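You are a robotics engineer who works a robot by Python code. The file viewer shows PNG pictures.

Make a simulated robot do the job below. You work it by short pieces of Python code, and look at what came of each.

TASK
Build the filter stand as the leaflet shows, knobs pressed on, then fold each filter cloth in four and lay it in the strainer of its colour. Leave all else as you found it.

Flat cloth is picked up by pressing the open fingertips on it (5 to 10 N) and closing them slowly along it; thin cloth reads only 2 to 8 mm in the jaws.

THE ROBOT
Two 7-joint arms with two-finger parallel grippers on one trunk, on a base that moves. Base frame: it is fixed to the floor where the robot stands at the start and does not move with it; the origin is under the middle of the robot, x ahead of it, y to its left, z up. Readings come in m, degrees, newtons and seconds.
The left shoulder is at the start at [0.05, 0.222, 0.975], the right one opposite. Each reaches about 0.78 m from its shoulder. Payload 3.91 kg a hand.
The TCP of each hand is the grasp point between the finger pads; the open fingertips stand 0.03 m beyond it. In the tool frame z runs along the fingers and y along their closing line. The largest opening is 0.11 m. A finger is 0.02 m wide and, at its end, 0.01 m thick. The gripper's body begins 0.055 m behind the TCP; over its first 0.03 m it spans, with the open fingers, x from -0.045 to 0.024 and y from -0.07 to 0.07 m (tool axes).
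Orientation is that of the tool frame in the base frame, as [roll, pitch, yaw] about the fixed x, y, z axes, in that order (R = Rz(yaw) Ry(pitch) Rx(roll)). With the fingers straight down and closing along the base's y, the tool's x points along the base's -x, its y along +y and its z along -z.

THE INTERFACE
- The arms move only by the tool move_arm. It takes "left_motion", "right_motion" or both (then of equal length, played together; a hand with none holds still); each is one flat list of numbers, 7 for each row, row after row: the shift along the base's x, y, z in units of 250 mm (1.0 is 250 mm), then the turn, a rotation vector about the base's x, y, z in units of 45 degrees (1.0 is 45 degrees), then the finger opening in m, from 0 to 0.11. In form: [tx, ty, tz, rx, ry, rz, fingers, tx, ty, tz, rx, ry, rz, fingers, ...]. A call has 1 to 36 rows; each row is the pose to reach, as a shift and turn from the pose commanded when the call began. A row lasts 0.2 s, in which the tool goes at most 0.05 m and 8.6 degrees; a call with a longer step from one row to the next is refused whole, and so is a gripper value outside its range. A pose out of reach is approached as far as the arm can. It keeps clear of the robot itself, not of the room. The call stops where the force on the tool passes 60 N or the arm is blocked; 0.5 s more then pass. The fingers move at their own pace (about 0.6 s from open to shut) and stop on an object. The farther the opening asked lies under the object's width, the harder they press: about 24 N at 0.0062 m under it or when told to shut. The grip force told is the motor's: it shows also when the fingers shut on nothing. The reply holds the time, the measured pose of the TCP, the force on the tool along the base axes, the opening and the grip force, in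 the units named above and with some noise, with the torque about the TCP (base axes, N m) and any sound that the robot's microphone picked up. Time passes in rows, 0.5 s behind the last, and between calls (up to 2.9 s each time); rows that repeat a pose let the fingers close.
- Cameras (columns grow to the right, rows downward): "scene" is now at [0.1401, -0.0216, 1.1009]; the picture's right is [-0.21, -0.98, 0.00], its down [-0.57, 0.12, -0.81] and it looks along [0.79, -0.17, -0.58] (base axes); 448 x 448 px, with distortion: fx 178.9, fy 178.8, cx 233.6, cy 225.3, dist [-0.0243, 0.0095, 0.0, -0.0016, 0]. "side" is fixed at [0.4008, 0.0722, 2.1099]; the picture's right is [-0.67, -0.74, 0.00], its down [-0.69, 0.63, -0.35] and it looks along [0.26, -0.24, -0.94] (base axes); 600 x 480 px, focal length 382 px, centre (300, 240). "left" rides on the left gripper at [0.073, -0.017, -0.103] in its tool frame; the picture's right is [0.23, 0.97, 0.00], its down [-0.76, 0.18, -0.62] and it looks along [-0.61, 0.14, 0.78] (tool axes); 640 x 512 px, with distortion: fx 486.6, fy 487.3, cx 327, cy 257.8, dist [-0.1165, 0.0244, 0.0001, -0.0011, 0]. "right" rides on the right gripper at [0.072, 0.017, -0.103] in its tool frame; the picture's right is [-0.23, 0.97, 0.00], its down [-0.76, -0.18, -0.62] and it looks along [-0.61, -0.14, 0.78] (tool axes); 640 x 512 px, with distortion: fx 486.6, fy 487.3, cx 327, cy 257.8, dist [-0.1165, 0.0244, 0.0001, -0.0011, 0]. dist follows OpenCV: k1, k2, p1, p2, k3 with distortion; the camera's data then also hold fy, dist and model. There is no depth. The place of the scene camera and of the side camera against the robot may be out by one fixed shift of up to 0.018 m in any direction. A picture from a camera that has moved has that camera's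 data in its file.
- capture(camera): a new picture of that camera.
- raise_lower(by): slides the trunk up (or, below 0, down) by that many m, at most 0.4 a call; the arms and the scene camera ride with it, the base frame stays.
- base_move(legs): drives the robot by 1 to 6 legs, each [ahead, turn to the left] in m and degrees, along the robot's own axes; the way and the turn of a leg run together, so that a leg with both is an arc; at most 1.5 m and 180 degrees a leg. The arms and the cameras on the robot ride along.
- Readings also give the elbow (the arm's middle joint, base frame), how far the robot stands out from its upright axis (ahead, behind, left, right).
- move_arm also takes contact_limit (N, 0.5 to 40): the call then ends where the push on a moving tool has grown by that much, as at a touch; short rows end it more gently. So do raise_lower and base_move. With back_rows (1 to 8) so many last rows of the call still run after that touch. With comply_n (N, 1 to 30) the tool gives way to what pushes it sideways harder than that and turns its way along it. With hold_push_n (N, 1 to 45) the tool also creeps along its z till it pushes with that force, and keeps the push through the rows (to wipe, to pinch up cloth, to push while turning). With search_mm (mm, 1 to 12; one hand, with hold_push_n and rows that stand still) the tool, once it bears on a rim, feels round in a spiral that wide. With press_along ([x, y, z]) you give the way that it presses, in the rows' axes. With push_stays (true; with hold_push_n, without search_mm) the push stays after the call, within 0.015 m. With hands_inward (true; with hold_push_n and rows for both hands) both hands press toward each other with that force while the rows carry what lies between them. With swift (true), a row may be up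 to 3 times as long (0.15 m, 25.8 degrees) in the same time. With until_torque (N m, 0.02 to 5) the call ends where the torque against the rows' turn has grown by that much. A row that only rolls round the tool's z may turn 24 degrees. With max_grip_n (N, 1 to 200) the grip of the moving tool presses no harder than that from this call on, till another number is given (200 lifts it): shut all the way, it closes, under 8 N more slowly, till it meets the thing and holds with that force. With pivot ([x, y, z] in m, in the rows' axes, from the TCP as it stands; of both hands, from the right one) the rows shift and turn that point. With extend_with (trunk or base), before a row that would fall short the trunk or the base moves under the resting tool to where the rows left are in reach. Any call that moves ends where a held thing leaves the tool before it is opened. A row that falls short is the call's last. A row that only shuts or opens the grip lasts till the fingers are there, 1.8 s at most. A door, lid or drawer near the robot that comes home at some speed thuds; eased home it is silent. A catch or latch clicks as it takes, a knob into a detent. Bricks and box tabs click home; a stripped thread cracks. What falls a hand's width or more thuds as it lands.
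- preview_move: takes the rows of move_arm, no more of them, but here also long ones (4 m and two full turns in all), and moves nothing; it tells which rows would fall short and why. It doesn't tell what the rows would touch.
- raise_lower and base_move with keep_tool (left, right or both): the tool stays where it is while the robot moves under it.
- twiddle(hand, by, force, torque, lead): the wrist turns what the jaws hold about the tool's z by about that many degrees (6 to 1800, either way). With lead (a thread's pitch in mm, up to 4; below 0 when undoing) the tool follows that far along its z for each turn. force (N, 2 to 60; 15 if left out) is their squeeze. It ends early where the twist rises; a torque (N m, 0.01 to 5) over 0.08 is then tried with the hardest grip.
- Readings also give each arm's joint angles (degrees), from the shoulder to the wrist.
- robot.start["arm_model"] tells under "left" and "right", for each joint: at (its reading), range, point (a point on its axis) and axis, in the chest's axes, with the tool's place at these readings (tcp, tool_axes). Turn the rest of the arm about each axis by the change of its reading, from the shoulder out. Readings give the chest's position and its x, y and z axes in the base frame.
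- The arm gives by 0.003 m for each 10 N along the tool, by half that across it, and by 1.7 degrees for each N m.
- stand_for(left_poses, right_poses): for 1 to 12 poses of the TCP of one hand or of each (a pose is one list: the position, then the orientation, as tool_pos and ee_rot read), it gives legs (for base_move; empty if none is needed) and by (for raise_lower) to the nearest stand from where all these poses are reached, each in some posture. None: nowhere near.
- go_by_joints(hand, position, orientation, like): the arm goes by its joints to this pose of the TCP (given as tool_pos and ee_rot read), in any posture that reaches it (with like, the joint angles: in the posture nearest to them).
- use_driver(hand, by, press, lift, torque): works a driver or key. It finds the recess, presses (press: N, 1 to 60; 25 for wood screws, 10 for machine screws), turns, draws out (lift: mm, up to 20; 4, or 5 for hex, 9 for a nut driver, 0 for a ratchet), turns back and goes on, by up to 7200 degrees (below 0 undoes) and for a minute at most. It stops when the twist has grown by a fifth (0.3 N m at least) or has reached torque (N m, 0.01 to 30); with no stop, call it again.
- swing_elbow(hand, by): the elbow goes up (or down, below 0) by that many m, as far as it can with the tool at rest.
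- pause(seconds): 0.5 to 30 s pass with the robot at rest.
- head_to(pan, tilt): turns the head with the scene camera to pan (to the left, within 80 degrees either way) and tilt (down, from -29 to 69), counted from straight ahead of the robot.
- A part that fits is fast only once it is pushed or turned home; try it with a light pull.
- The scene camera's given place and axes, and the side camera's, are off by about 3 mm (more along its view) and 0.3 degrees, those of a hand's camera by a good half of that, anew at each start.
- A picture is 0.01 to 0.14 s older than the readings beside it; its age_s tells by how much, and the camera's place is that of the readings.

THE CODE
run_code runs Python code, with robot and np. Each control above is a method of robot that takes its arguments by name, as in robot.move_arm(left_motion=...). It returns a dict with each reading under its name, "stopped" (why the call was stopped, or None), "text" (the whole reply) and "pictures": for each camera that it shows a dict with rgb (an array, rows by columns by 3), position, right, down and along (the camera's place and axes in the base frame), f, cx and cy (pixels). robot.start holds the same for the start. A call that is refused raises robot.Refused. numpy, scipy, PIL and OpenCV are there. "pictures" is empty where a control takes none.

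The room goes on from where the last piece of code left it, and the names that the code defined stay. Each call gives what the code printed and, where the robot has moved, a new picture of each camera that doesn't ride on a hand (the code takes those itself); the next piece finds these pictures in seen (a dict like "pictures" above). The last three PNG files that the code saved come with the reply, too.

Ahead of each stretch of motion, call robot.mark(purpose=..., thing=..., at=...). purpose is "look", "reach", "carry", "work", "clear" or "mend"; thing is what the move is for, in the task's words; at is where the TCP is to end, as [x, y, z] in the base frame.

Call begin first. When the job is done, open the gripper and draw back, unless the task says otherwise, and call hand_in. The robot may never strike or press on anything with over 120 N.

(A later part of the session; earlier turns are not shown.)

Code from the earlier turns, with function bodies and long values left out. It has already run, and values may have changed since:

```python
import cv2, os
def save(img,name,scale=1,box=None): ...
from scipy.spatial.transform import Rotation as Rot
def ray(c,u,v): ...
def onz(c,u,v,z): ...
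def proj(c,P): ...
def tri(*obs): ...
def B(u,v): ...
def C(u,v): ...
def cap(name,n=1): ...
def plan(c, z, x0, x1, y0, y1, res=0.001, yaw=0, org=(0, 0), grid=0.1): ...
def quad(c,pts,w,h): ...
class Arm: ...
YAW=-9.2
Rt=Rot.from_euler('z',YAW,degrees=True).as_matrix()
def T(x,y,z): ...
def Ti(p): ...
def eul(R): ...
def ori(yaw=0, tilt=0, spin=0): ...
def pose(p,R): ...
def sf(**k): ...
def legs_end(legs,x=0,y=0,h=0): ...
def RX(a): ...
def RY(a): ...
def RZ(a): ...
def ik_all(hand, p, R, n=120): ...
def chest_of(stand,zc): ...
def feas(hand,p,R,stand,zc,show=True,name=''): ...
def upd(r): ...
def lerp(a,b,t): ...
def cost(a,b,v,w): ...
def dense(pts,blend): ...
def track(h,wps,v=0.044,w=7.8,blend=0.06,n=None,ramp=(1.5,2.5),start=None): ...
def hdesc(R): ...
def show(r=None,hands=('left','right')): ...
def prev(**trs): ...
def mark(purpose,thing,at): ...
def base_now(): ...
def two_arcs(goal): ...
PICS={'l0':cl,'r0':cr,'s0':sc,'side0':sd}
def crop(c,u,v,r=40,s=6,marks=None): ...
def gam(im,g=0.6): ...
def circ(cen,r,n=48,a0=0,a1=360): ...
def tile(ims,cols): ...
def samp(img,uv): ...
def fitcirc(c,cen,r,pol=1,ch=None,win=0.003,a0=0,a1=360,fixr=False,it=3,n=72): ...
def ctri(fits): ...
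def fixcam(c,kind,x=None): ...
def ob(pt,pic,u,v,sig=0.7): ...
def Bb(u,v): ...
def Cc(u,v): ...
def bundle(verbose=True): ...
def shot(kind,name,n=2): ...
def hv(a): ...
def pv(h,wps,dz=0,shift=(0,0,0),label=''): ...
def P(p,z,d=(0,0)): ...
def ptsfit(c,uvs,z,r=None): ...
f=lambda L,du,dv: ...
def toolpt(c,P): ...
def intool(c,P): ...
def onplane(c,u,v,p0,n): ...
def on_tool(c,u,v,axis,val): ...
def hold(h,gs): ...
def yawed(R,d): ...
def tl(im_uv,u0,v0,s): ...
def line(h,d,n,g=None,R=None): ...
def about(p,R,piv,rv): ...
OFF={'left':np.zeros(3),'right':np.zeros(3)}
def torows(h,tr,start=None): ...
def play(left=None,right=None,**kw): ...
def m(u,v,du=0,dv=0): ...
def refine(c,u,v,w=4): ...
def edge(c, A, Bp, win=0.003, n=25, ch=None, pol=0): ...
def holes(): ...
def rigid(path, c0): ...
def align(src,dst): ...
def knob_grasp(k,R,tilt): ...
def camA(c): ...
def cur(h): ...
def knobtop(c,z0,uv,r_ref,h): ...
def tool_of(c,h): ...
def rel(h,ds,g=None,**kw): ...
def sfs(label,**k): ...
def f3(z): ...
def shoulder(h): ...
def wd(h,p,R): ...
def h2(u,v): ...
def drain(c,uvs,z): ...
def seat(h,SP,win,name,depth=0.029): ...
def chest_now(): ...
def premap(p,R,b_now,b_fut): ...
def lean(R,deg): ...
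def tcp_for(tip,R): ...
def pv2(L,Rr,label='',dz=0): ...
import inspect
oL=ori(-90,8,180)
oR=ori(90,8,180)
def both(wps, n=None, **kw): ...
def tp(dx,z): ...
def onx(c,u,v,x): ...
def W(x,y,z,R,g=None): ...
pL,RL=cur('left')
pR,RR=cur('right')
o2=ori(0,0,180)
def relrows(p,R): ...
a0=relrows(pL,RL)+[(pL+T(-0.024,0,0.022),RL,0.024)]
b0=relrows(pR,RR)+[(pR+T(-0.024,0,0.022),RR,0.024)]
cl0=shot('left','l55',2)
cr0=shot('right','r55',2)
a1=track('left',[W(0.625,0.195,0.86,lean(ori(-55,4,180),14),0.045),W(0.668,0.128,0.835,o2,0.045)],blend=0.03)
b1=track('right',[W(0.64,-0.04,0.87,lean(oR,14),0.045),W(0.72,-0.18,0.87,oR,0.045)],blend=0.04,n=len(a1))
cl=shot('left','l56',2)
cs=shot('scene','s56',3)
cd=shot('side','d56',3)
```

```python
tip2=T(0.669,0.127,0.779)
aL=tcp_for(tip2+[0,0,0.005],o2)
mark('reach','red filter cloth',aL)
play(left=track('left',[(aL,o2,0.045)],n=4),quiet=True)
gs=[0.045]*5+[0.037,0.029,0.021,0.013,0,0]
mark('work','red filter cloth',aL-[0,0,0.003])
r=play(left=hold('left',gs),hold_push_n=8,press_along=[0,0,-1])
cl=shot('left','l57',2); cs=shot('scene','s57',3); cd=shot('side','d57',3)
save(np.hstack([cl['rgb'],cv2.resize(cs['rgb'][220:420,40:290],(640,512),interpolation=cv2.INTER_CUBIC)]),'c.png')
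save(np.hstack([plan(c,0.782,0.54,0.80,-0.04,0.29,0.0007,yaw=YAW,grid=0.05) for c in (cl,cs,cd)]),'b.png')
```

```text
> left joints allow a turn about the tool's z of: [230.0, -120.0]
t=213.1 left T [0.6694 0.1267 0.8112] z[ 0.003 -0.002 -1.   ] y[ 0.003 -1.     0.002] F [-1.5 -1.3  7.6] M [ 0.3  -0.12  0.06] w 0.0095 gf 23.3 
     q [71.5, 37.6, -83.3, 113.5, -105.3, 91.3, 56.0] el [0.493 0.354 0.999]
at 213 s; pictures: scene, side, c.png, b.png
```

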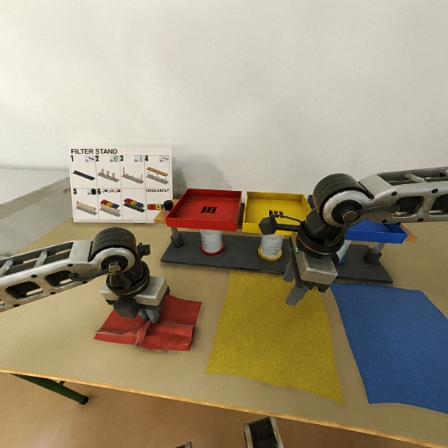

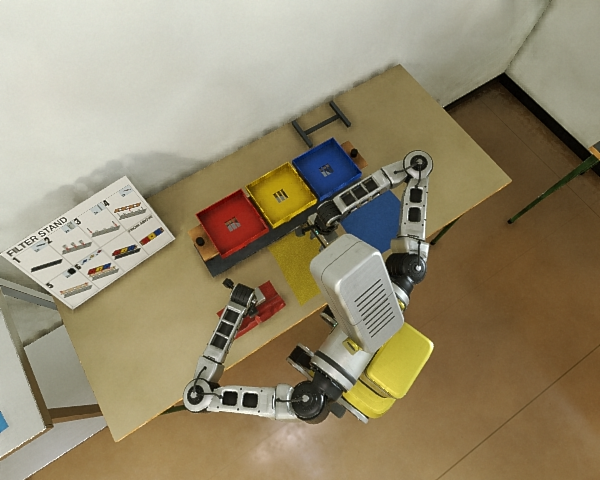

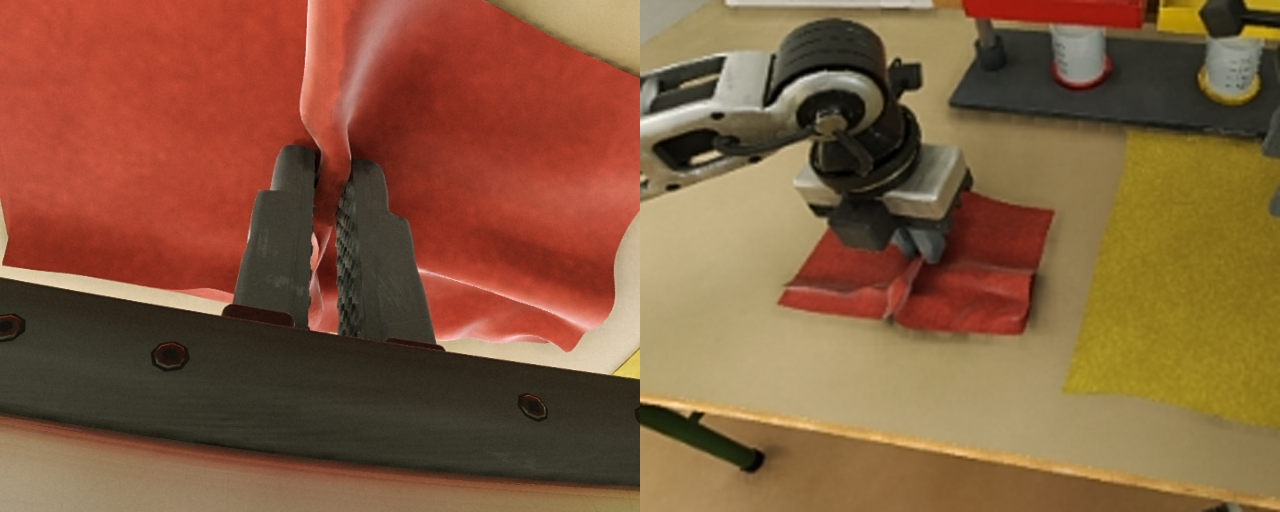

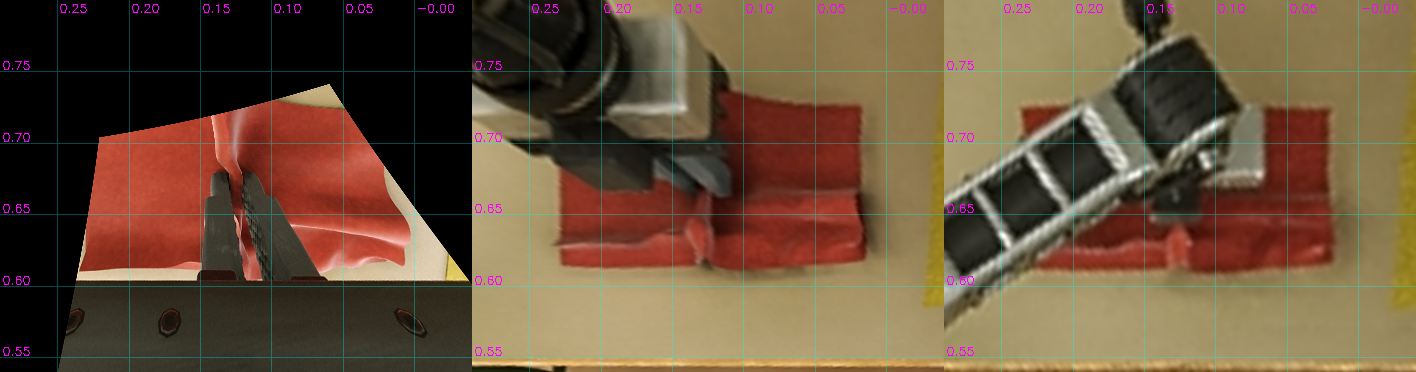

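```python
OFF['left']=np.array([0,0,-0.003])
a=track('left',[W(0.669,0.127,0.90,o2,0),W(0.70,0.10,1.0,lean(ori(-40,0,180),5),0)],v=0.025,w=6,blend=0.04)
mark('work','red filter cloth',a[-1][0])
play(left=a)
cl=shot('left','l58',2); cs=shot('scene','s58',3); cd=shot('side','d58',3); cr=shot('right','r58',2)
save(np.hstack([cl['rgb'],cv2.resize(cs['rgb'][120:320,40:290],(640,512),interpolation=cv2.INTER_CUBIC)]),'c.png')
save(cd,'b.png',5,box=(170,200,330,350))
```

```text
> left joints allow a turn about the tool's z of: [190.0, -160.0]
t=216.1 left T [0.6969 0.1002 1.0294] z[ 0.089  0.002 -0.996] y[-0.645 -0.762 -0.059] F [-0.7 -0.5 -0.8] M [ 0.02 -0.15 -0.05] w 0.0092 gf 24.0 
     q [105.4, 30.3, -80.3, 105.6, -76.6, 100.4, 18.1] el [0.523 0.331 1.149]
at 217 s; pictures: scene, side, c.png, b.png
```

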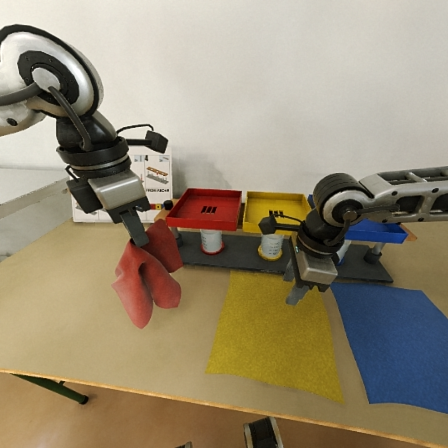

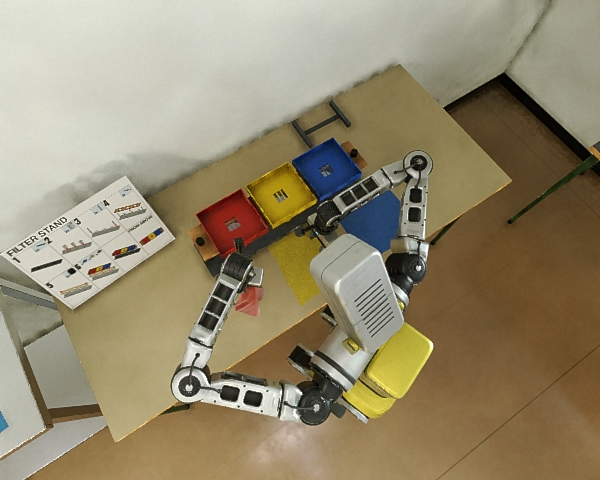

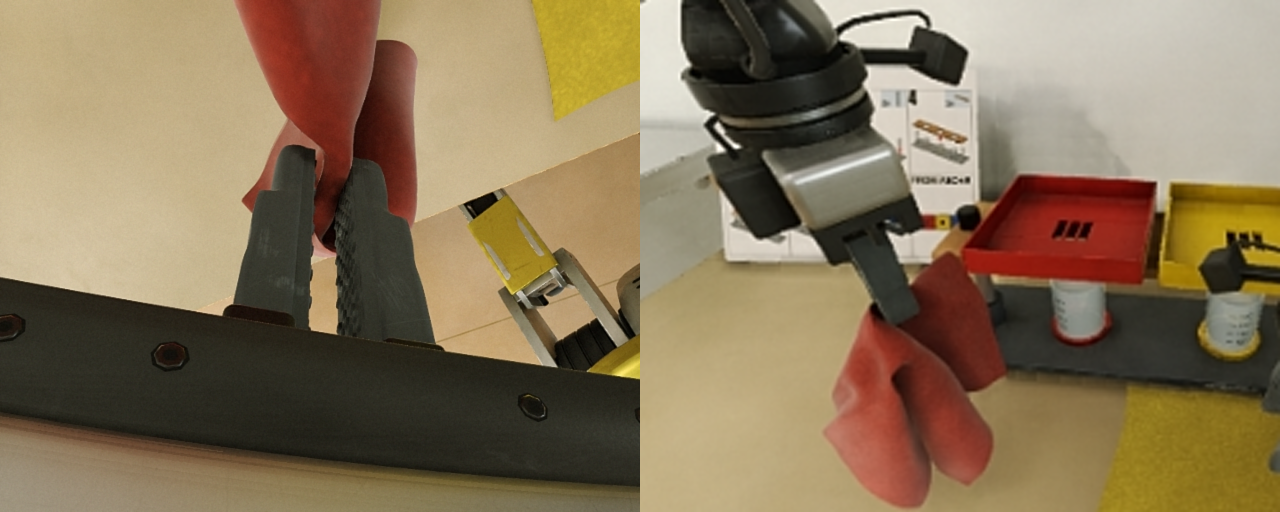

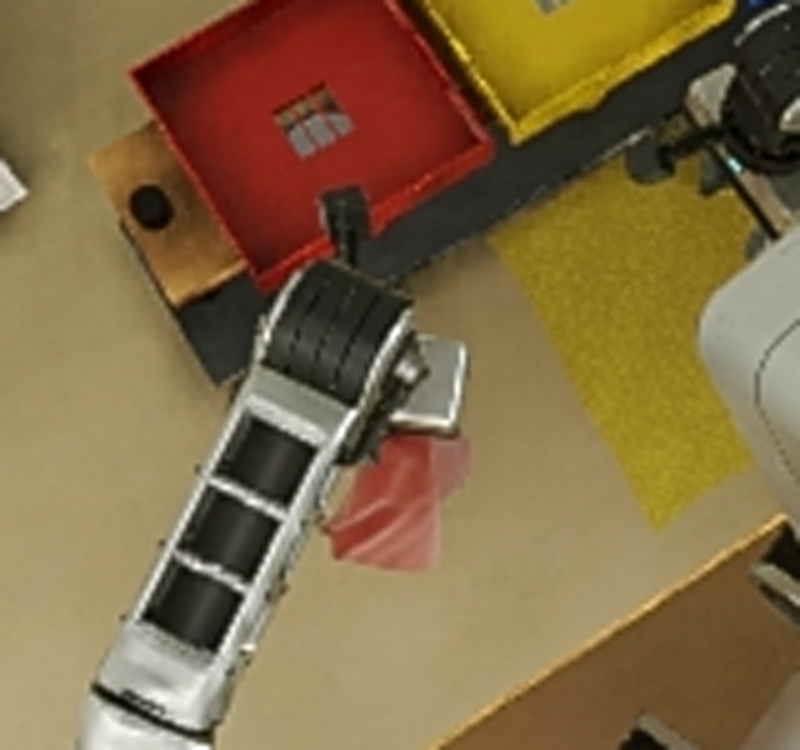

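```python
cs=shot('scene','s59',8); cd=shot('side','d59',8)
save(cs,'a.png',7,box=(95,205,205,340))
save(cd,'b.png',10,box=(215,260,285,330))
save(cr,'c.png',1.3)
tipp=cur('left')[0]+0.03*cur('left')[1][:,2]
print(proj(cs,np.array([tipp,tipp-[0,0,0.1],tipp-[0,0,0.15],tipp-[0,0,0.2]])))
print(proj(cd,np.array([tipp,tipp-[0,0,0.1],tipp-[0,0,0.15],tipp-[0,0,0.2]])))
```

```text
[[137.9643 240.3797]
 [153.1784 277.2517]
 [159.1385 291.5897]
 [164.2888 303.9364]]
[[245.1975 282.2482]
 [249.2206 289.9171]
 [251.012  293.3318]
 [252.6772 296.5061]]
at 220 s; pictures: a.png, b.png, c.png
```

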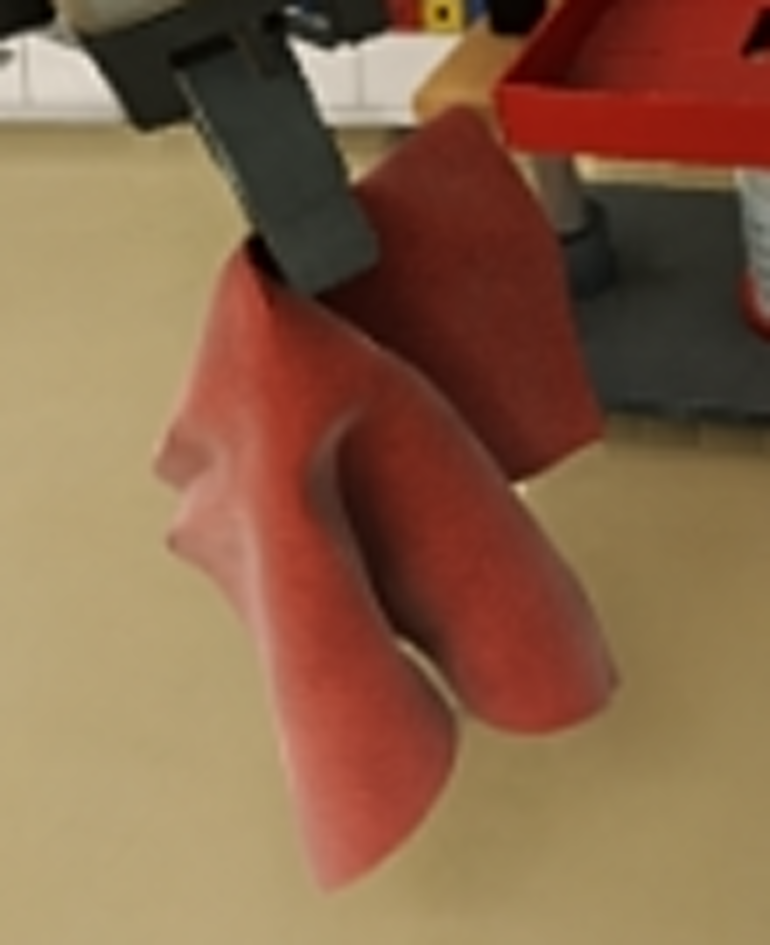

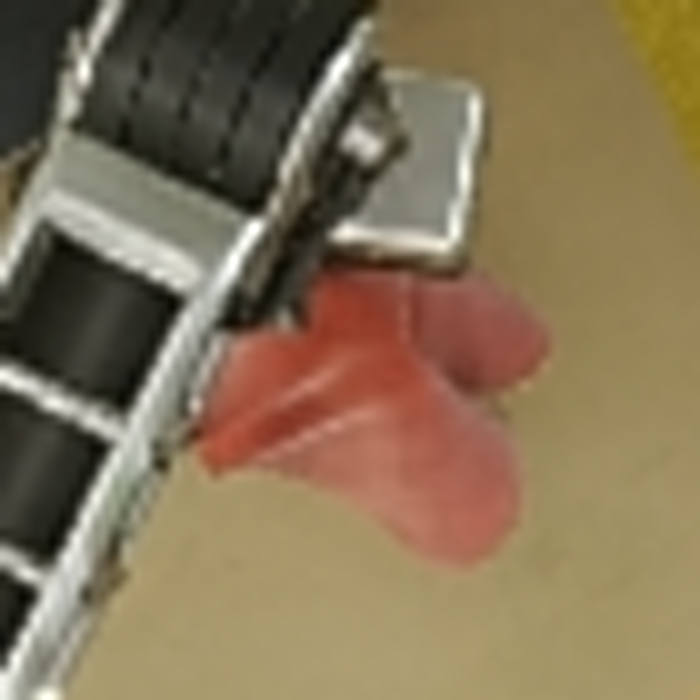

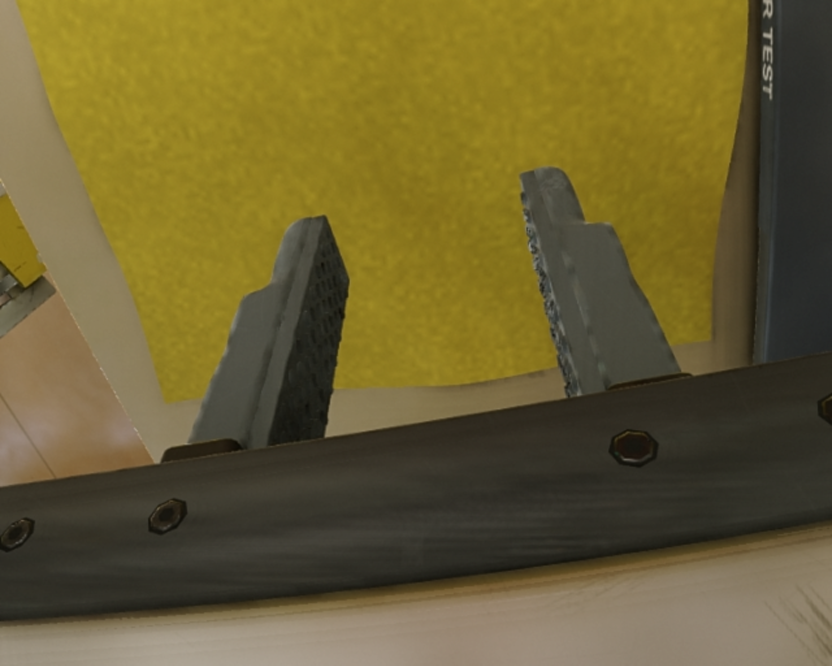

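```python
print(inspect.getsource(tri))
def s_(u,v): return (95+(u+0.5)/7-0.5,205+(v+0.5)/7-0.5)
def d_(u,v): return (215+(u+0.5)/10-0.5,260+(v+0.5)/10-0.5)
# epipolar tracks of scene points in side and left pictures
im=cv2.resize(cd['rgb'][260:330,215:285],None,fx=10,fy=10,interpolation=cv2.INTER_CUBIC).copy()
il=cl['rgb'].copy()
cols=[(255,255,0),(0,255,0),(0,255,255),(255,0,255),(255,255,255),(0,0,255)]
for (u,v),col in zip([(330,890),(617,680),(155,465),(170,540),(600,435),(465,105)],cols):
    for z in np.arange(0.78,1.01,0.02):
        p=onz(cs,*s_(u,v),z)
        if np.linalg.norm(p-tipp)>0.24: continue
        q=proj(cd,p[None])[0]; q=((q-[215,260]+0.5)*10).astype(int)
        cv2.circle(im,tuple(q),3,col,-1); cv2.putText(im,'%d'%round(z*100),tuple(q+[4,0]),0,0.35,col,1)
        q=proj(cl,p[None])[0].astype(int)
        cv2.circle(il,tuple(q),2,col,-1); cv2.putText(il,'%d'%round(z*100),tuple(q+[4,0]),0,0.3,col,1)
save(im,'a.png',1.3);save(il,'b.png',1.6)
```

```text
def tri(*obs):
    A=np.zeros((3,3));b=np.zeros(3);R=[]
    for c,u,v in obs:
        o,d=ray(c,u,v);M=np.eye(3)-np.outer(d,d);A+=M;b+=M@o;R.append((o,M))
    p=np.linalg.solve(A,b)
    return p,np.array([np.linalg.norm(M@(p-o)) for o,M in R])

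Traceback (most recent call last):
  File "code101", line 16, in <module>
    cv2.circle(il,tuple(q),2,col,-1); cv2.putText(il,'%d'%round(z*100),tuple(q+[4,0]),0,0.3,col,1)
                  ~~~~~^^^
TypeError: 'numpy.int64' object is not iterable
at 220 s; pictures: none, as the robot has not moved
```

```python
im=cv2.resize(cd['rgb'][260:330,215:285],None,fx=10,fy=10,interpolation=cv2.INTER_CUBIC).copy()
il=cl['rgb'].copy()
for (u,v),col in zip([(330,890),(617,680),(155,465),(170,540),(600,435),(465,105)],cols):
    for z in np.arange(0.78,1.01,0.02):
        p=onz(cs,*s_(u,v),z)
        if np.linalg.norm(p-tipp)>0.24: continue
        q=np.array(proj(cd,p)).reshape(2); q=((q-[215,260]+0.5)*10).astype(int)
        cv2.circle(im,(int(q[0]),int(q[1])),3,col,-1); cv2.putText(im,'%d'%round(z*100),(int(q[0])+4,int(q[1])),0,0.35,col,1)
        q=np.array(proj(cl,p)).reshape(2).astype(int)
        cv2.circle(il,(int(q[0]),int(q[1])),2,col,-1); cv2.putText(il,'%d'%round(z*100),(int(q[0])+4,int(q[1])),0,0.3,col,1)
save(im,'a.png',1.3);save(il,'b.png',1.6)
```

```text
at 220 s; pictures: a.png, b.png
```

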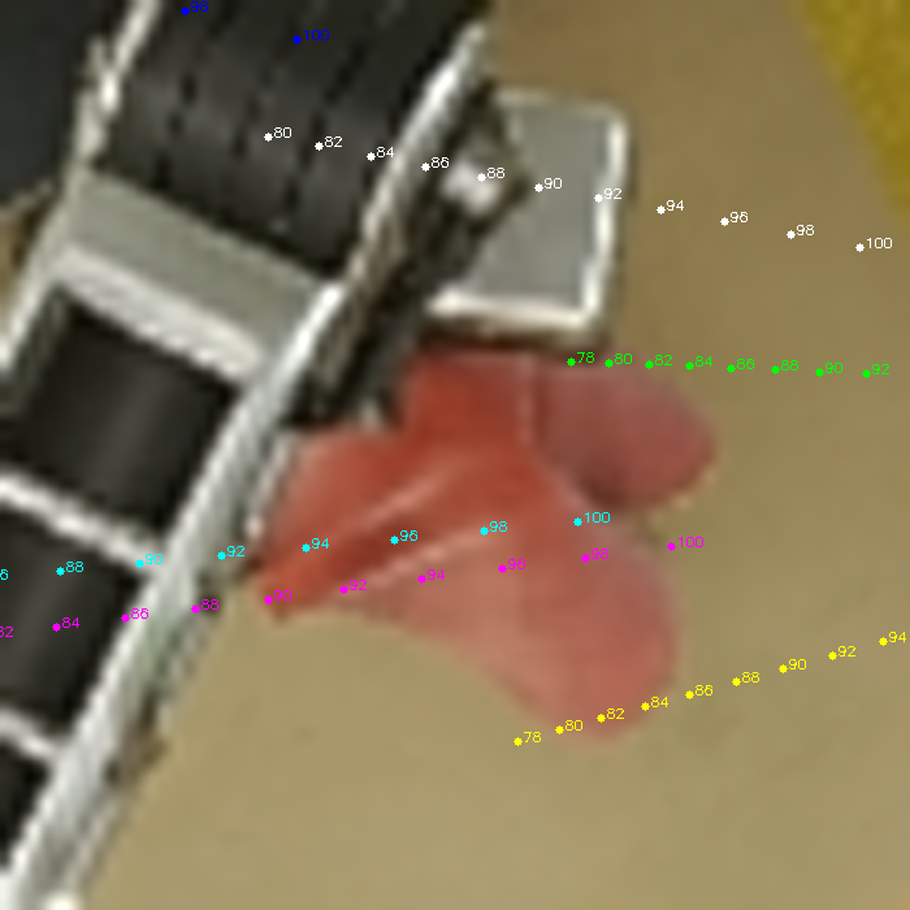

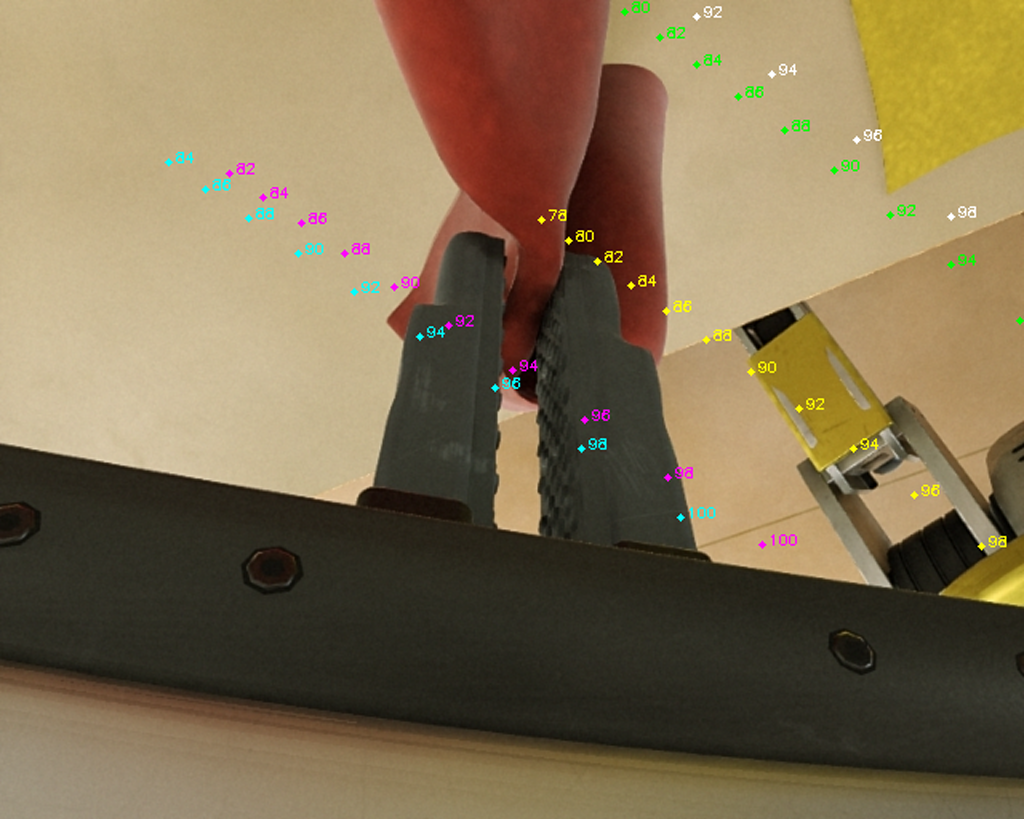

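```python
import time
Rl=ori(-40,0,180)
for nm,(u,v),zs in (('FRcorner',(600,435),(0.88,0.9,0.92,0.94)),('edge mid',(465,105),(0.98,0.99,1.0)),('mid lobe',(330,890),(0.80,0.82)),('right lobe',(617,680),(0.80,0.82))):
    for z in zs:
        p=onz(cs,*s_(u,v),z); print(nm,z,((p-tipp)@Rl).round(3),np.linalg.norm(p-tipp).round(3))
def rollx(R,deg): return Rot.from_rotvec(np.radians(T(deg,0,0))).as_matrix()@R   # + : fingers swing toward +y'
def bookpose(c,z,phi,vl,vr,half,tilt=17,yaw=0,dzr=0):
    # c: point midway between the tips, phi: how far each half has turned (0..90), half: half distance of tips
    out=[]
    for sg,v in ((1,vl),(-1,vr)):
        R=ori(-90,tilt,180) if sg>0 else ori(90,tilt,180)
        R=Rot.from_rotvec(np.radians(T(0,sg*0+v,0))).as_matrix()@R if False else lean(R,v)
        R=yawed(R,sg*phi+yaw)
        tip=T(c[0],c[1],z)+RZ(np.radians(yaw))@T(0,sg*half,0)
        out.append((tcp_for(tip,R),R))
    return out
for v in (0,20,38): 
    q=bookpose((0.7,0.1),0.95,90,-v,-v,0.015); print(hdesc(q[0][1]),hdesc(q[1][1]))
```

```text
FRcorner 0.88 [ 0.062 -0.005  0.12 ] 0.135
FRcorner 0.9 [0.055 0.013 0.1  ] 0.115
FRcorner 0.92 [0.049 0.032 0.08 ] 0.099
FRcorner 0.94 [0.043 0.05  0.06 ] 0.088
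edge mid 0.98 [ 0.068 -0.065  0.02 ] 0.096
edge mid 0.99 [ 0.063 -0.05   0.01 ] 0.081
edge mid 1.0 [ 0.058 -0.034 -0.   ] 0.067
mid lobe 0.8 [-0.064  0.027  0.2  ] 0.211
mid lobe 0.82 [-0.063  0.04   0.18 ] 0.194
right lobe 0.8 [0.035 0.025 0.2  ] 0.204
right lobe 0.82 [0.032 0.038 0.18 ] 0.186
z[ 0.292  0.    -0.956] y[ 0. -1.  0.] z[ 0.292 -0.    -0.956] y[-0. -1.  0.]
z[ 0.292 -0.327 -0.899] y[ 0.    -0.94   0.342] z[ 0.292  0.327 -0.899] y[-0.    -0.94  -0.342]
z[ 0.292 -0.589 -0.754] y[ 0.    -0.788  0.616] z[ 0.292  0.589 -0.754] y[-0.    -0.788 -0.616]
at 220 s; pictures: none, as the robot has not moved
```

```python
import scipy, scipy.sparse as sp, scipy.linalg as sla
from scipy.spatial import cKDTree
print(np.__version__,scipy.__version__)
A_=np.random.rand(676,676);b_=np.random.rand(676,3)
t0=time.time()
for i in range(1000): A_@b_
print('dense solve ms',(time.time()-t0))
t0=time.time()
for i in range(100): cKDTree(b_).query_pairs(0.08,output_type='ndarray')
print('kd ms',(time.time()-t0)*10)
```

```text
2.3.5 1.16.1
dense solve ms 0.25975775718688965
kd ms 0.2118992805480957
at 220 s; pictures: none, as the robot has not moved
```

```python
class Cloth:
    def __init__(s,Lg=0.016,n=26,size=0.25,mu=0.5,muc=0.3,ks=250.,sh=0.25,damp=4.0):
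        s.n=n;s.h=h=size/(n-1);s.mu=mu;s.muc=muc;s.damp=damp
        idx=np.arange(n*n).reshape(n,n);s.idx=idx
        w=np.ones(n);w[[0,-1]]=0.6;s.m=(np.outer(w,w)*h*h).ravel()
        E=[(idx[:-1].ravel(),idx[1:].ravel(),ks,h),(idx[:,:-1].ravel(),idx[:,1:].ravel(),ks,h),(idx[:-1,:-1].ravel(),idx[1:,1:].ravel(),ks*sh,h*2**.5),(idx[:-1,1:].ravel(),idx[1:,:-1].ravel(),ks*sh,h*2**.5)]
        a=np.concatenate([e[0] for e in E]);b=np.concatenate([e[1] for e in E]);s.k=np.concatenate([np.full(len(e[0]),e[2]) for e in E]);s.l=np.concatenate([np.full(len(e[0]),e[3]) for e in E])
        def mat(cols,ws):
            r=np.arange(len(cols[0]));return sp.csr_matrix((np.concatenate([np.full(len(r),x,float) for x in ws]),(np.tile(r,len(ws)),np.concatenate(cols))),shape=(len(r),n*n))
        s.D=mat([a,b],[-1,1]);s.DT=s.D.T.tocsr()
        f=lambda q:q.ravel()
        Duu=mat([f(idx[:-2]),f(idx[1:-1]),f(idx[2:])],[1,-2,1]);Dvv=mat([f(idx[:,:-2]),f(idx[:,1:-1]),f(idx[:,2:])],[1,-2,1]);Duv=mat([f(idx[:-1,:-1]),f(idx[1:,1:]),f(idx[:-1,1:]),f(idx[1:,:-1])],[1,1,-1,-1])
        s.K=(9.81*Lg**3/h**2*(Duu.T@Duu+Dvv.T@Dvv+1.0*Duv.T@Duv)).tocsr()
        s.S=sp.vstack([sp.identity(n*n),mat([f(idx[:-1,:-1]),f(idx[1:,1:]),f(idx[:-1,1:]),f(idx[1:,:-1])],[.25]*4)]).tocsr();s.ST=s.S.T.tocsr()
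        g=np.arange(n)*h-size/2;s.uv=np.stack(np.meshgrid(g,g,indexing='ij'),-1).reshape(-1,2);s.suv=s.S@s.uv
        s.x=np.c_[s.uv,np.zeros(n*n)];s.v=np.zeros_like(s.x);s.cl={};s.dt=2.2e-4;s.rad=0.0072;s.boxes=[];s.frames=[]
    def grab(s,name,ids,pose):
        p,R=pose;s.cl[name]=(np.array(ids),(s.x[ids]-p)@R)
    def run(s,Tt,poses=None,rec=0):
        N=int(Tt/s.dt);dt=s.dt;x=s.x;v=s.v;im=1/s.m[:,None]
        for it in range(N):
            if it%12==0:
                Pp=s.S@x;pr=cKDTree(Pp).query_pairs(s.rad+0.002,output_type='ndarray')
                pr=pr[np.abs(s.suv[pr[:,0]]-s.suv[pr[:,1]]).max(1)>0.0165]
                if len(pr):
                    r=np.arange(len(pr));Cm=(sp.csr_matrix((np.r_[np.ones(len(r)),-np.ones(len(r))],(np.r_[r,r],np.r_[pr[:,0],pr[:,1]])),shape=(len(r),len(Pp)))@s.S);CT=Cm.T.tocsr()
                if poses is not None:
                    po=poses(min(1,(it+12)/N));vel={}
                    for k,(ids,loc) in s.cl.items():
                        q=po[k];tg=q if isinstance(q,np.ndarray) else q[0]+loc@q[1].T
                        vel[k]=(tg-x[ids])/(12*dt)
                else: vel={k:0 for k in s.cl}
                near=[bx for bx in s.boxes if ((x>bx[0]-0.004)&(x<bx[1]+0.004)).all(1).any()]
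            d=s.D@x;L=np.sqrt(np.einsum('ij,ij->i',d,d));u=d/L[:,None]
            dv=np.einsum('ij,ij->i',s.D@v,u)
            Fo=-(s.DT@(u*(s.k*(L-s.l+dv*1e-4))[:,None]))-s.K@(x+v*4e-4)
            if len(pr):
                d=Cm@x;L=np.sqrt(np.einsum('ij,ij->i',d,d))+1e-9;u=d/L[:,None];fn=np.maximum(s.rad-L,0)*25
                w=Cm@v;wn=np.einsum('ij,ij->i',w,u);wt=w-u*wn[:,None];sp_=np.sqrt(np.einsum('ij,ij->i',wt,wt))+1e-9
                ft=np.minimum(s.muc*fn/sp_,0.02)
                Fo+=CT@(u*(fn-0.01*wn*(fn>0))[:,None]-wt*ft[:,None])
            v+=dt*Fo*im;v[:,2]-=9.81*dt;v*=1-s.damp*dt
            for lo,hi in near:
                y=x+v*dt;ins=np.nonzero(((y>lo)&(y<hi)).all(1))[0]
                if len(ins):
                    dd=np.c_[y[ins]-lo,hi-y[ins]];j=dd.argmin(1);pen=dd[np.arange(len(ins)),j];nn=np.zeros((len(ins),3));nn[np.arange(len(ins)),j%3]=np.where(j<3,-1,1)
                    dn=np.minimum(pen/dt,1.0);vv=v[ins]+nn*dn[:,None];vt=vv-nn*(vv*nn).sum(1)[:,None];q=np.linalg.norm(vt,axis=1)+1e-12
                    v[ins]=vv-vt*np.minimum(1,s.mu*dn/q)[:,None]
            for k,(ids,loc) in s.cl.items(): v[ids]=vel[k]
            x+=v*dt
            if rec and (it+1)%(N//rec)==0: s.frames.append(x.copy())
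def render(x,n=26,views=((0,90),),size=300,span=0.36,c=None,marks=()):
    idx=np.arange(n*n).reshape(n,n);q=np.stack([idx[:-1,:-1].ravel(),idx[1:,:-1].ravel(),idx[1:,1:].ravel(),idx[:-1,1:].ravel()],1)
    c=(x.max(0)+x.min(0))/2 if c is None else np.array(c);out=[]
    for az,el in views:
        az,el=np.radians([az,el]);al=np.array([np.cos(az)*np.cos(el),np.sin(az)*np.cos(el),-np.sin(el)]);rt=np.array([np.sin(az),-np.cos(az),0]);dn=np.cross(al,rt)
        uv=np.c_[(x-c)@rt,(x-c)@dn]/span*size+size/2;dp=(x@al)[q].mean(1);nr=np.cross(x[q[:,2]]-x[q[:,0]],x[q[:,3]]-x[q[:,1]]);nr/=np.linalg.norm(nr,axis=1)[:,None]+1e-12
        im=np.full((size,size,3),235,np.uint8);sh=0.35+0.65*np.abs(nr@(al*0.8+rt*0.4+dn*0.45));fr=nr@al<0
        for i in np.argsort(-dp):
            col=np.array([230,80,70] if fr[i] else [90,130,230])*min(sh[i],1);pp=(uv[q[i]]*16).astype(np.int32);cv2.fillConvexPoly(im,pp,tuple(int(t) for t in col),cv2.LINE_AA,4)
            a,b=divmod(i,n-1)
            for cond,e in ((a==0,(0,3)),(a==n-2,(1,2)),(b==0,(0,1)),(b==n-2,(3,2))):
                if cond: cv2.line(im,tuple(int(t) for t in pp[e[0]]),tuple(int(t) for t in pp[e[1]]),(0,0,0),1,cv2.LINE_AA,4)
        for pl in marks:
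            pl=np.array(pl);pp=(np.c_[(pl-c)@rt,(pl-c)@dn]/span*size+size/2).astype(np.int32);cv2.polylines(im,[pp],True,(0,150,0),1)
        out.append(im)
    return np.vstack(out)
TABLE=(np.array([0.545,-1,0.75]),np.array([1.3,0.7,0.780]))
def pinch(cl_,specs,Tt=0.8,gap=0.004):
    # specs: name:(u0,v0,axis,open)  axis 0: closing along u
    tg={}
    for k,(u0,v0,ax,op) in specs.items():
        rel_=cl_.uv-[u0,v0];ids=np.nonzero((np.abs(rel_[:,1-ax])<=0.0101)&(np.abs(rel_[:,ax])<=op/2+1e-4))[0]
        t=rel_[ids,ax];H=np.abs(t).max();x0=cl_.x[ids].copy();e=np.eye(3)[ax];tg[k]=(x0,t,H,e);cl_.cl[k]=(ids,None)
    def poses(f):
        o={}
        for k,(x0,t,H,e) in tg.items():
            th=f*np.arccos(gap/2/H*1.5);o[k]=x0+np.outer(t*(np.cos(th)-1),e)+np.outer((H-np.abs(t))*np.sin(th),[0,0,1])
        return o
    cl_.run(Tt,poses)
def path(keys):
    def f(s):
        s=s*s*(3-2*s);o={}
        for k,ks in keys.items():
            t=s*(len(ks)-1);i=min(int(t),len(ks)-2);t-=i
            o[k]=(np.array(ks[i][0])*(1-t)+np.array(ks[i+1][0])*t,Rot.from_rotvec(t*Rot.from_matrix(ks[i+1][1]@ks[i][1].T).as_rotvec()).as_matrix()@ks[i][1])
        return o
    return f
I3=np.eye(3)
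t0=time.time();ims=[];SIM={}
for Lg in (0.012,0.018):
    c_=Cloth(Lg);c_.x+=[0.70,0.14,0.78];c_.boxes=[TABLE]
    pinch(c_,{'L':(0.065,0,1,0.031)},0.3)
    p0=np.array([0.765,0.14,0.78]);c_.grab('L',c_.cl['L'][0],(p0,I3))
    c_.run(1.2,path({'L':[(p0,I3),(np.array([0.70,0.14,1.01]),I3)]}));c_.run(0.4)
    SIM[Lg]=c_;ims.append(np.hstack([render(c_.x,views=(v_,)) for v_ in ((70,30),(0,0),(90,0),(0,90))]))
    print(Lg,time.time()-t0,c_.x[[0,25,650,675]].round(3))
save(np.vstack(ims),'a.png')
```

```text
0.012 2.627530813217163 [[0.7   0.122 0.809]
 [0.7   0.154 0.809]
 [0.755 0.135 0.898]
 [0.756 0.151 0.898]]
0.018 5.107666730880737 [[0.688 0.095 0.812]
 [0.688 0.185 0.812]
 [0.759 0.126 0.9  ]
 [0.759 0.154 0.9  ]]
at 220 s; pictures: a.png
```

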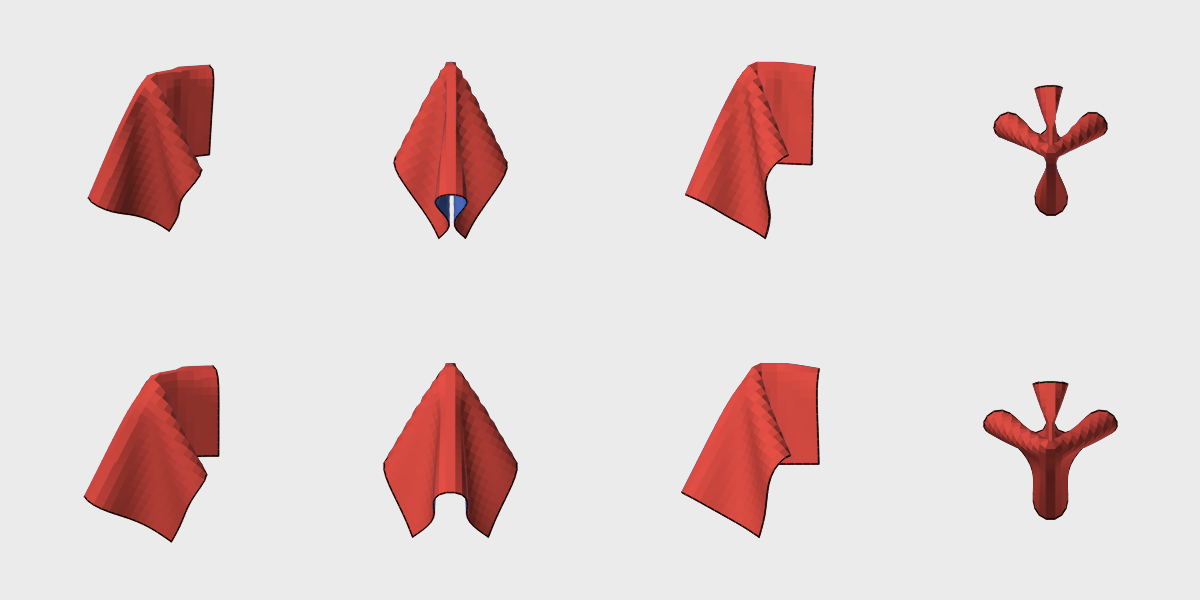

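```python
import copy
def RY(d): return Rot.from_euler('y',-d,degrees=True).as_matrix()   # + : fingers swing away from the robot
def RX(d): return Rot.from_euler('x',d,degrees=True).as_matrix()
def RZd(d): return Rot.from_euler('z',d,degrees=True).as_matrix()
def V(*a): return np.array(a,float)
c_=Cloth(0.015);c_.x+=[0.70,0.14,0.78];c_.boxes=[TABLE]
pinch(c_,{'L':(0.065,0,1,0.031)},0.3);c_.grab('L',c_.cl['L'][0],(p0,I3))
c_.run(1.2,path({'L':[(p0,I3),(V(0.70,0.14,1.01),RX(3))]}));c_.run(0.4);SIM[0.015]=c_
def trial(base,segs,mu=0.6):
    c=copy.deepcopy(base);c.mu=mu;fr=[]
    for Tt,keys in segs:
        c.run(Tt,path({'L':keys}));fr.append(c.x.copy())
    c.cl={};c.run(0.5);fr.append(c.x.copy());return c,fr
st=(V(0.70,0.14,1.01),I3)
opt={'plain':[(0.8,[st,(V(0.57,0.14,0.98),I3)]),(2.0,[(V(0.57,0.14,0.98),I3),(V(0.765,0.14,0.788),I3)])],
     'edge':[(1.2,[st,(V(0.52,0.14,1.0),I3),(V(0.47,0.14,0.80),I3)]),(2.0,[(V(0.47,0.14,0.80),I3),(V(0.765,0.14,0.788),I3)])],
     'edge2':[(1.2,[st,(V(0.54,0.14,1.0),I3),(V(0.53,0.14,0.88),I3)]),(2.0,[(V(0.53,0.14,0.88),I3),(V(0.765,0.14,0.788),I3)])],
     'noseup':[(1.0,[st,(V(0.57,0.14,0.98),RY(50))]),(2.0,[(V(0.57,0.14,0.98),RY(50)),(V(0.67,0.14,0.87),RY(50)),(V(0.765,0.14,0.788),RY(35))])]}
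t0=time.time();ims=[]
for k,segs in opt.items():
    row=[]
    for Lg in (0.012,0.015,0.018):
        c,fr=trial(SIM[Lg],segs);row.append(render(fr[-1],views=((0,65),),size=240))
    ims.append(np.vstack(row));print(k,time.time()-t0)
save(np.hstack(ims),'a.png')
```

```text
plain 13.916590213775635
edge 30.043139934539795
edge2 45.27111458778381
noseup 59.50612545013428
at 220 s; pictures: a.png
```

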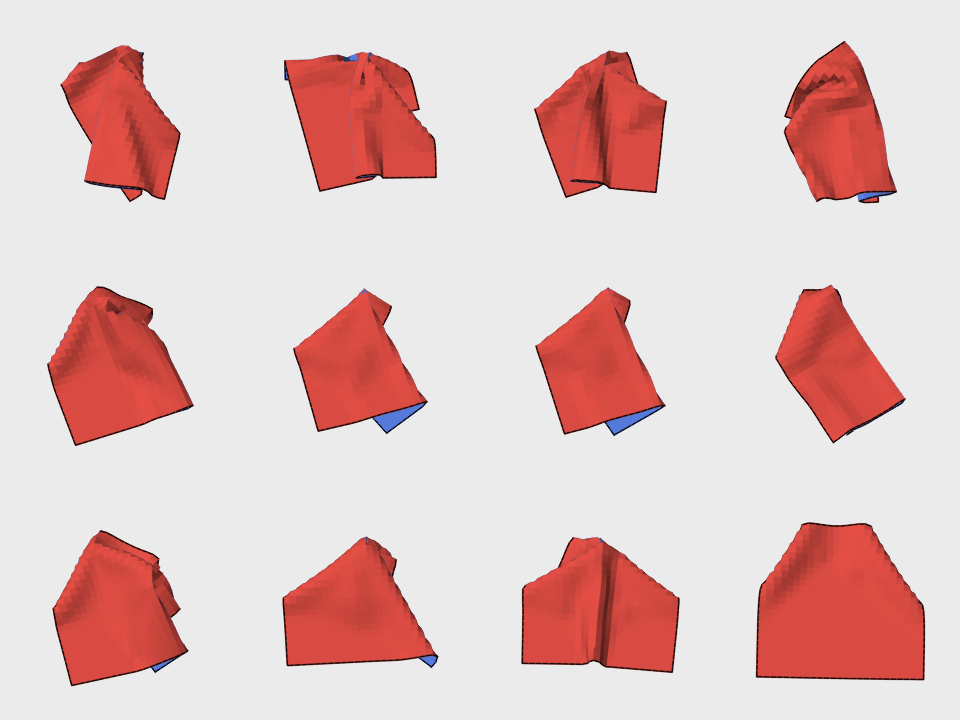

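```python
def rend_cam(x,c,box,s,n=26,bg=None):
    idx=np.arange(n*n).reshape(n,n);q=np.stack([idx[:-1,:-1].ravel(),idx[1:,:-1].ravel(),idx[1:,1:].ravel(),idx[:-1,1:].ravel()],1)
    X=x@Rt.T;uv=(proj(c,X)-[box[0],box[1]]+0.5)*s;ctr=X[q].mean(1)-np.array(c['position']);dp=np.linalg.norm(ctr,axis=1)
    nr=np.cross(X[q[:,2]]-X[q[:,0]],X[q[:,3]]-X[q[:,1]]);nr/=np.linalg.norm(nr,axis=1)[:,None]+1e-12;cs_=(nr*ctr).sum(1)/dp
    im=cv2.resize(c['rgb'][box[1]:box[3],box[0]:box[2]],None,fx=s,fy=s,interpolation=cv2.INTER_CUBIC);im=(im*0.35+160).astype(np.uint8)
    for i in np.argsort(-dp):
        col=np.array([230,80,70] if cs_[i]<0 else [90,130,230])*(0.35+0.65*abs(cs_[i]));pp=(uv[q[i]]*16).clip(-1e5,1e5).astype(np.int32);cv2.fillConvexPoly(im,pp,tuple(int(t) for t in col),cv2.LINE_AA,4)
        a,b=divmod(i,n-1)
        for cond,e in ((a==0,(0,3)),(a==n-2,(1,2)),(b==0,(0,1)),(b==n-2,(3,2))):
            if cond: cv2.line(im,tuple(int(t) for t in pp[e[0]]),tuple(int(t) for t in pp[e[1]]),(0,0,0),1,cv2.LINE_AA,4)
    return im
def real(c,box,s): return cv2.resize(c['rgb'][box[1]:box[3],box[0]:box[2]],None,fx=s,fy=s,interpolation=cv2.INTER_CUBIC)
def history(Lg,mu=0.6,muc=0.3,sh=0.25):
    c=Cloth(Lg,mu=mu,muc=muc,sh=sh);c.x+=[0.7045,0.127,0.78];c.boxes=[TABLE]
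    pinch(c,{'L':(0,0.105,0,0.031),'R':(0,-0.105,0,0.031)},0.3)
    a=V(0.7045,0.232,0.78);b=V(0.7045,0.022,0.78)
    c.grab('L',c.cl['L'][0],(a,I3));c.grab('R',c.cl['R'][0],(b,I3))
    def kk(l): return {'L':[(a+d,RY(t)) for d,t in l],'R':[(b+d,RY(t)) for d,t in l]}
    c.run(1.0,path(kk([(V(0,0,0),0),(V(0,0,0.07),3),(V(0.04,0,0.135),10)])));c.run(0.3);h1=c.x.copy()
    c.run(1.4,path(kk([(V(0.04,0,0.135),10),(V(-0.018,0,0.065),18),(V(-0.075,0,0.013),25)])));c.cl={};c.run(0.4);h2=c.x.copy()
    pinch(c,{'L':(0.065,0,1,0.031)},0.3);ids=c.cl['L'][0];p=c.x[ids].mean(0);p[2]=c.x[ids,2].min();c.grab('L',ids,(p,I3))
    c.run(1.8,path({'L':[(p,I3),(p+V(0,0,0.11),I3),(V(0.70,0.10,1.0),RY(5)@RZd(-40))]}));c.run(0.8)
    return c,h1,h2
cl=shot('left','l59',3)
rows=[np.hstack([real(cs,(95,205,205,340),2.5)[:330],real(cd,(215,260,285,330),5)[:330],real(cl,(160,0,480,330),1),real(PICS['s56'],(70,260,230,370),3)])]
HS={}
for Lg in (0.016,0.020,0.024):
    c,h1,h2=history(Lg);HS[Lg]=c
    rows.append(np.hstack([rend_cam(c.x,cs,(95,205,205,340),2.5)[:330],rend_cam(c.x,cd,(215,260,285,330),5)[:330],rend_cam(c.x,cl,(160,0,480,330),1),rend_cam(h2,PICS['s56'],(70,260,230,370),3)]))
    print(Lg,h2[:,2].max()-0.78,h2[:,0].min(),h2[:,0].max())
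save(np.vstack(rows),'a.png')
```

```text
0.016 0.010940779409275847 0.6151963704786159 0.7450876413603097
0.02 0.01648196278610392 0.6145817496136747 0.7436227772796089
0.024 0.019016577483358943 0.6137978844376205 0.7408929880912308
at 220 s; pictures: a.png
```

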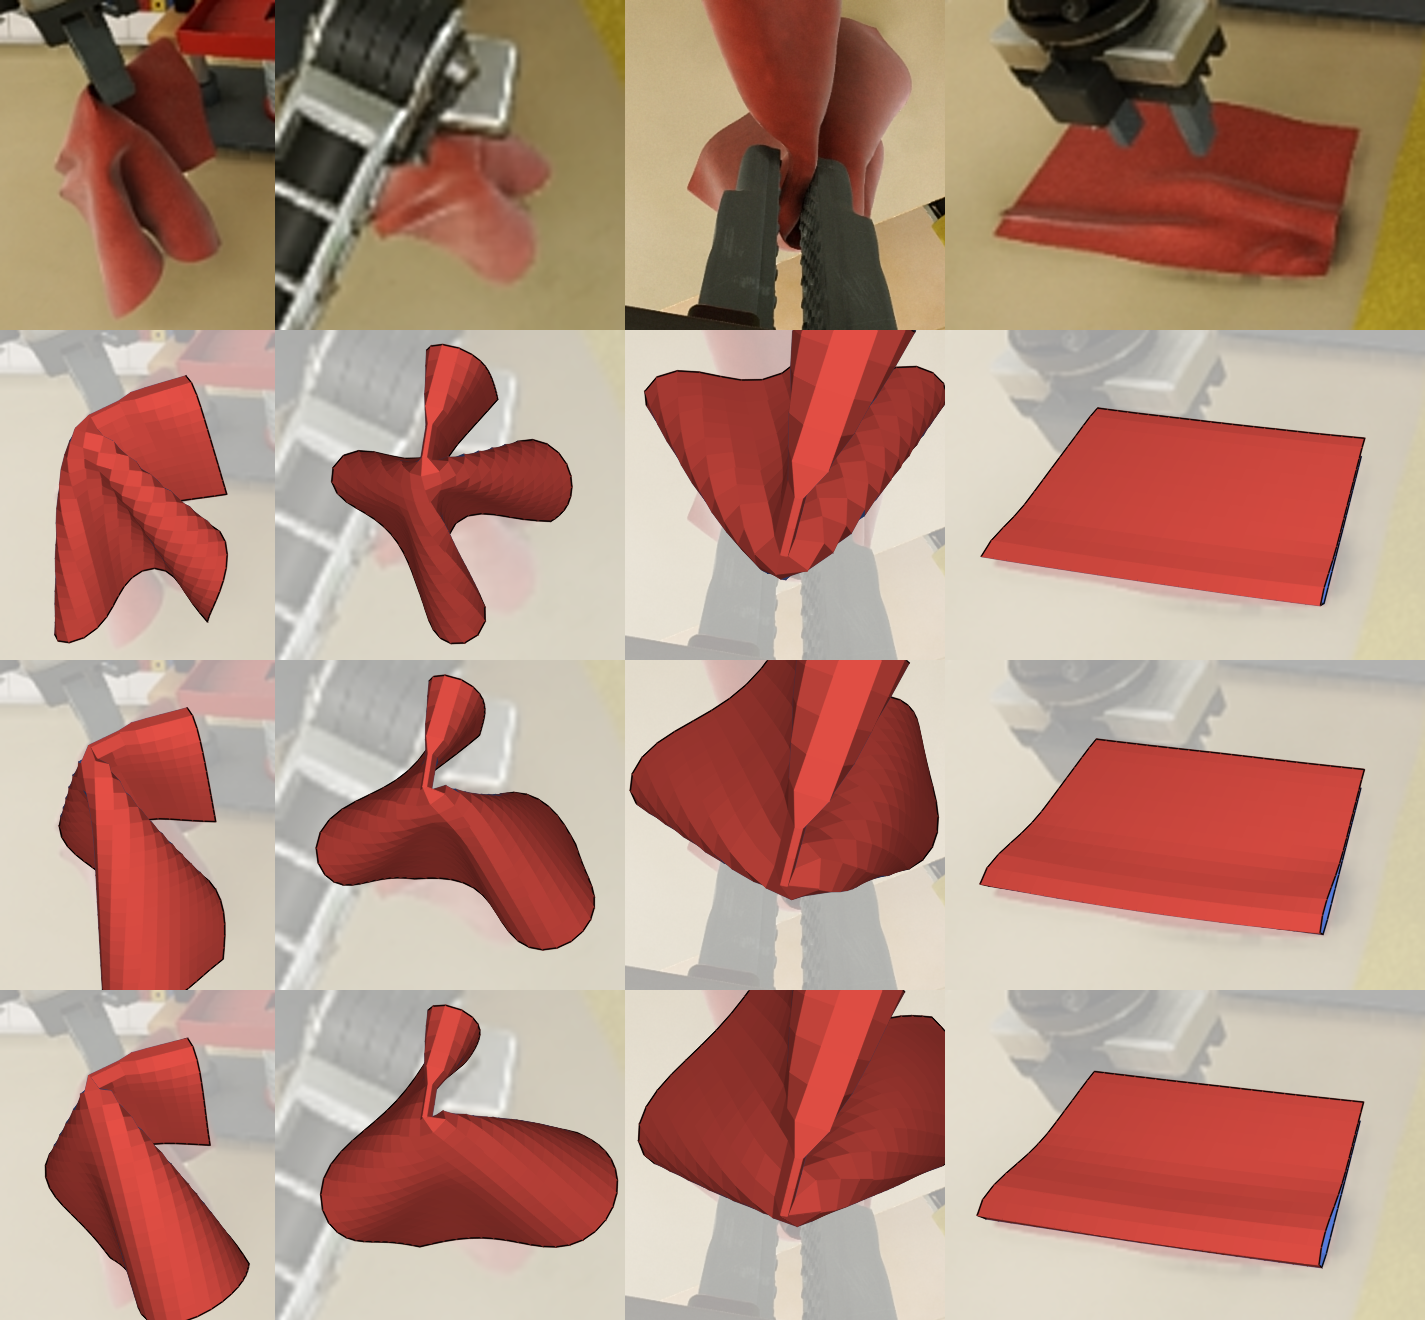

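```python
BIG=(V(-1,-1,0.70),V(2,1,0.780))
bases=[]
c=copy.deepcopy(HS[0.016]);c.boxes=[BIG];c.run(0.8,path({'L':[(V(0.70,0.10,1.0),RY(5)@RZd(-40)),(V(0.70,0.14,1.01),I3)]}));c.run(0.4);bases.append(c)
for Lg in (0.015,0.018):
    c=copy.deepcopy(SIM[Lg]);c.boxes=[BIG];bases.append(c)
def drag(d,Rm,Re,L=0.30):
    a=V(0.70,0.14,1.01);d=V(*d,0)
    return [(0.6,[(a,I3),(a,Rm)]),(2.0,[(a,Rm),(a+d*L*0.5+[0,0,-0.12],Rm),(a+d*L+[0,0,-0.215],Re)])]
opt={'back0':drag((-1,0),I3,I3),'back+40':drag((-1,0),RY(40),RY(40)),'back-40':drag((-1,0),RY(-30),RY(-30)),'side':drag((0,1),RX(-20),RX(-30)),'fwd0':drag((1,0),I3,I3,0.4),'fwd70':drag((1,0),RY(70),RY(50),0.35)}
t0=time.time();ims=[]
for k,segs in opt.items():
    row=[]
    for b_ in bases:
        c,fr=trial(b_,segs);row.append(render(fr[-1],views=((0,75),),size=230,span=0.32))
    ims.append(np.vstack(row));print(k,time.time()-t0)
save(np.hstack(ims),'a.png')
```

```text
back0 13.44955325126648
back+40 27.69006061553955
back-40 42.218807220458984
side 56.00868034362793
fwd0 68.48001956939697
fwd70 81.84180474281311
at 220 s; pictures: a.png
```

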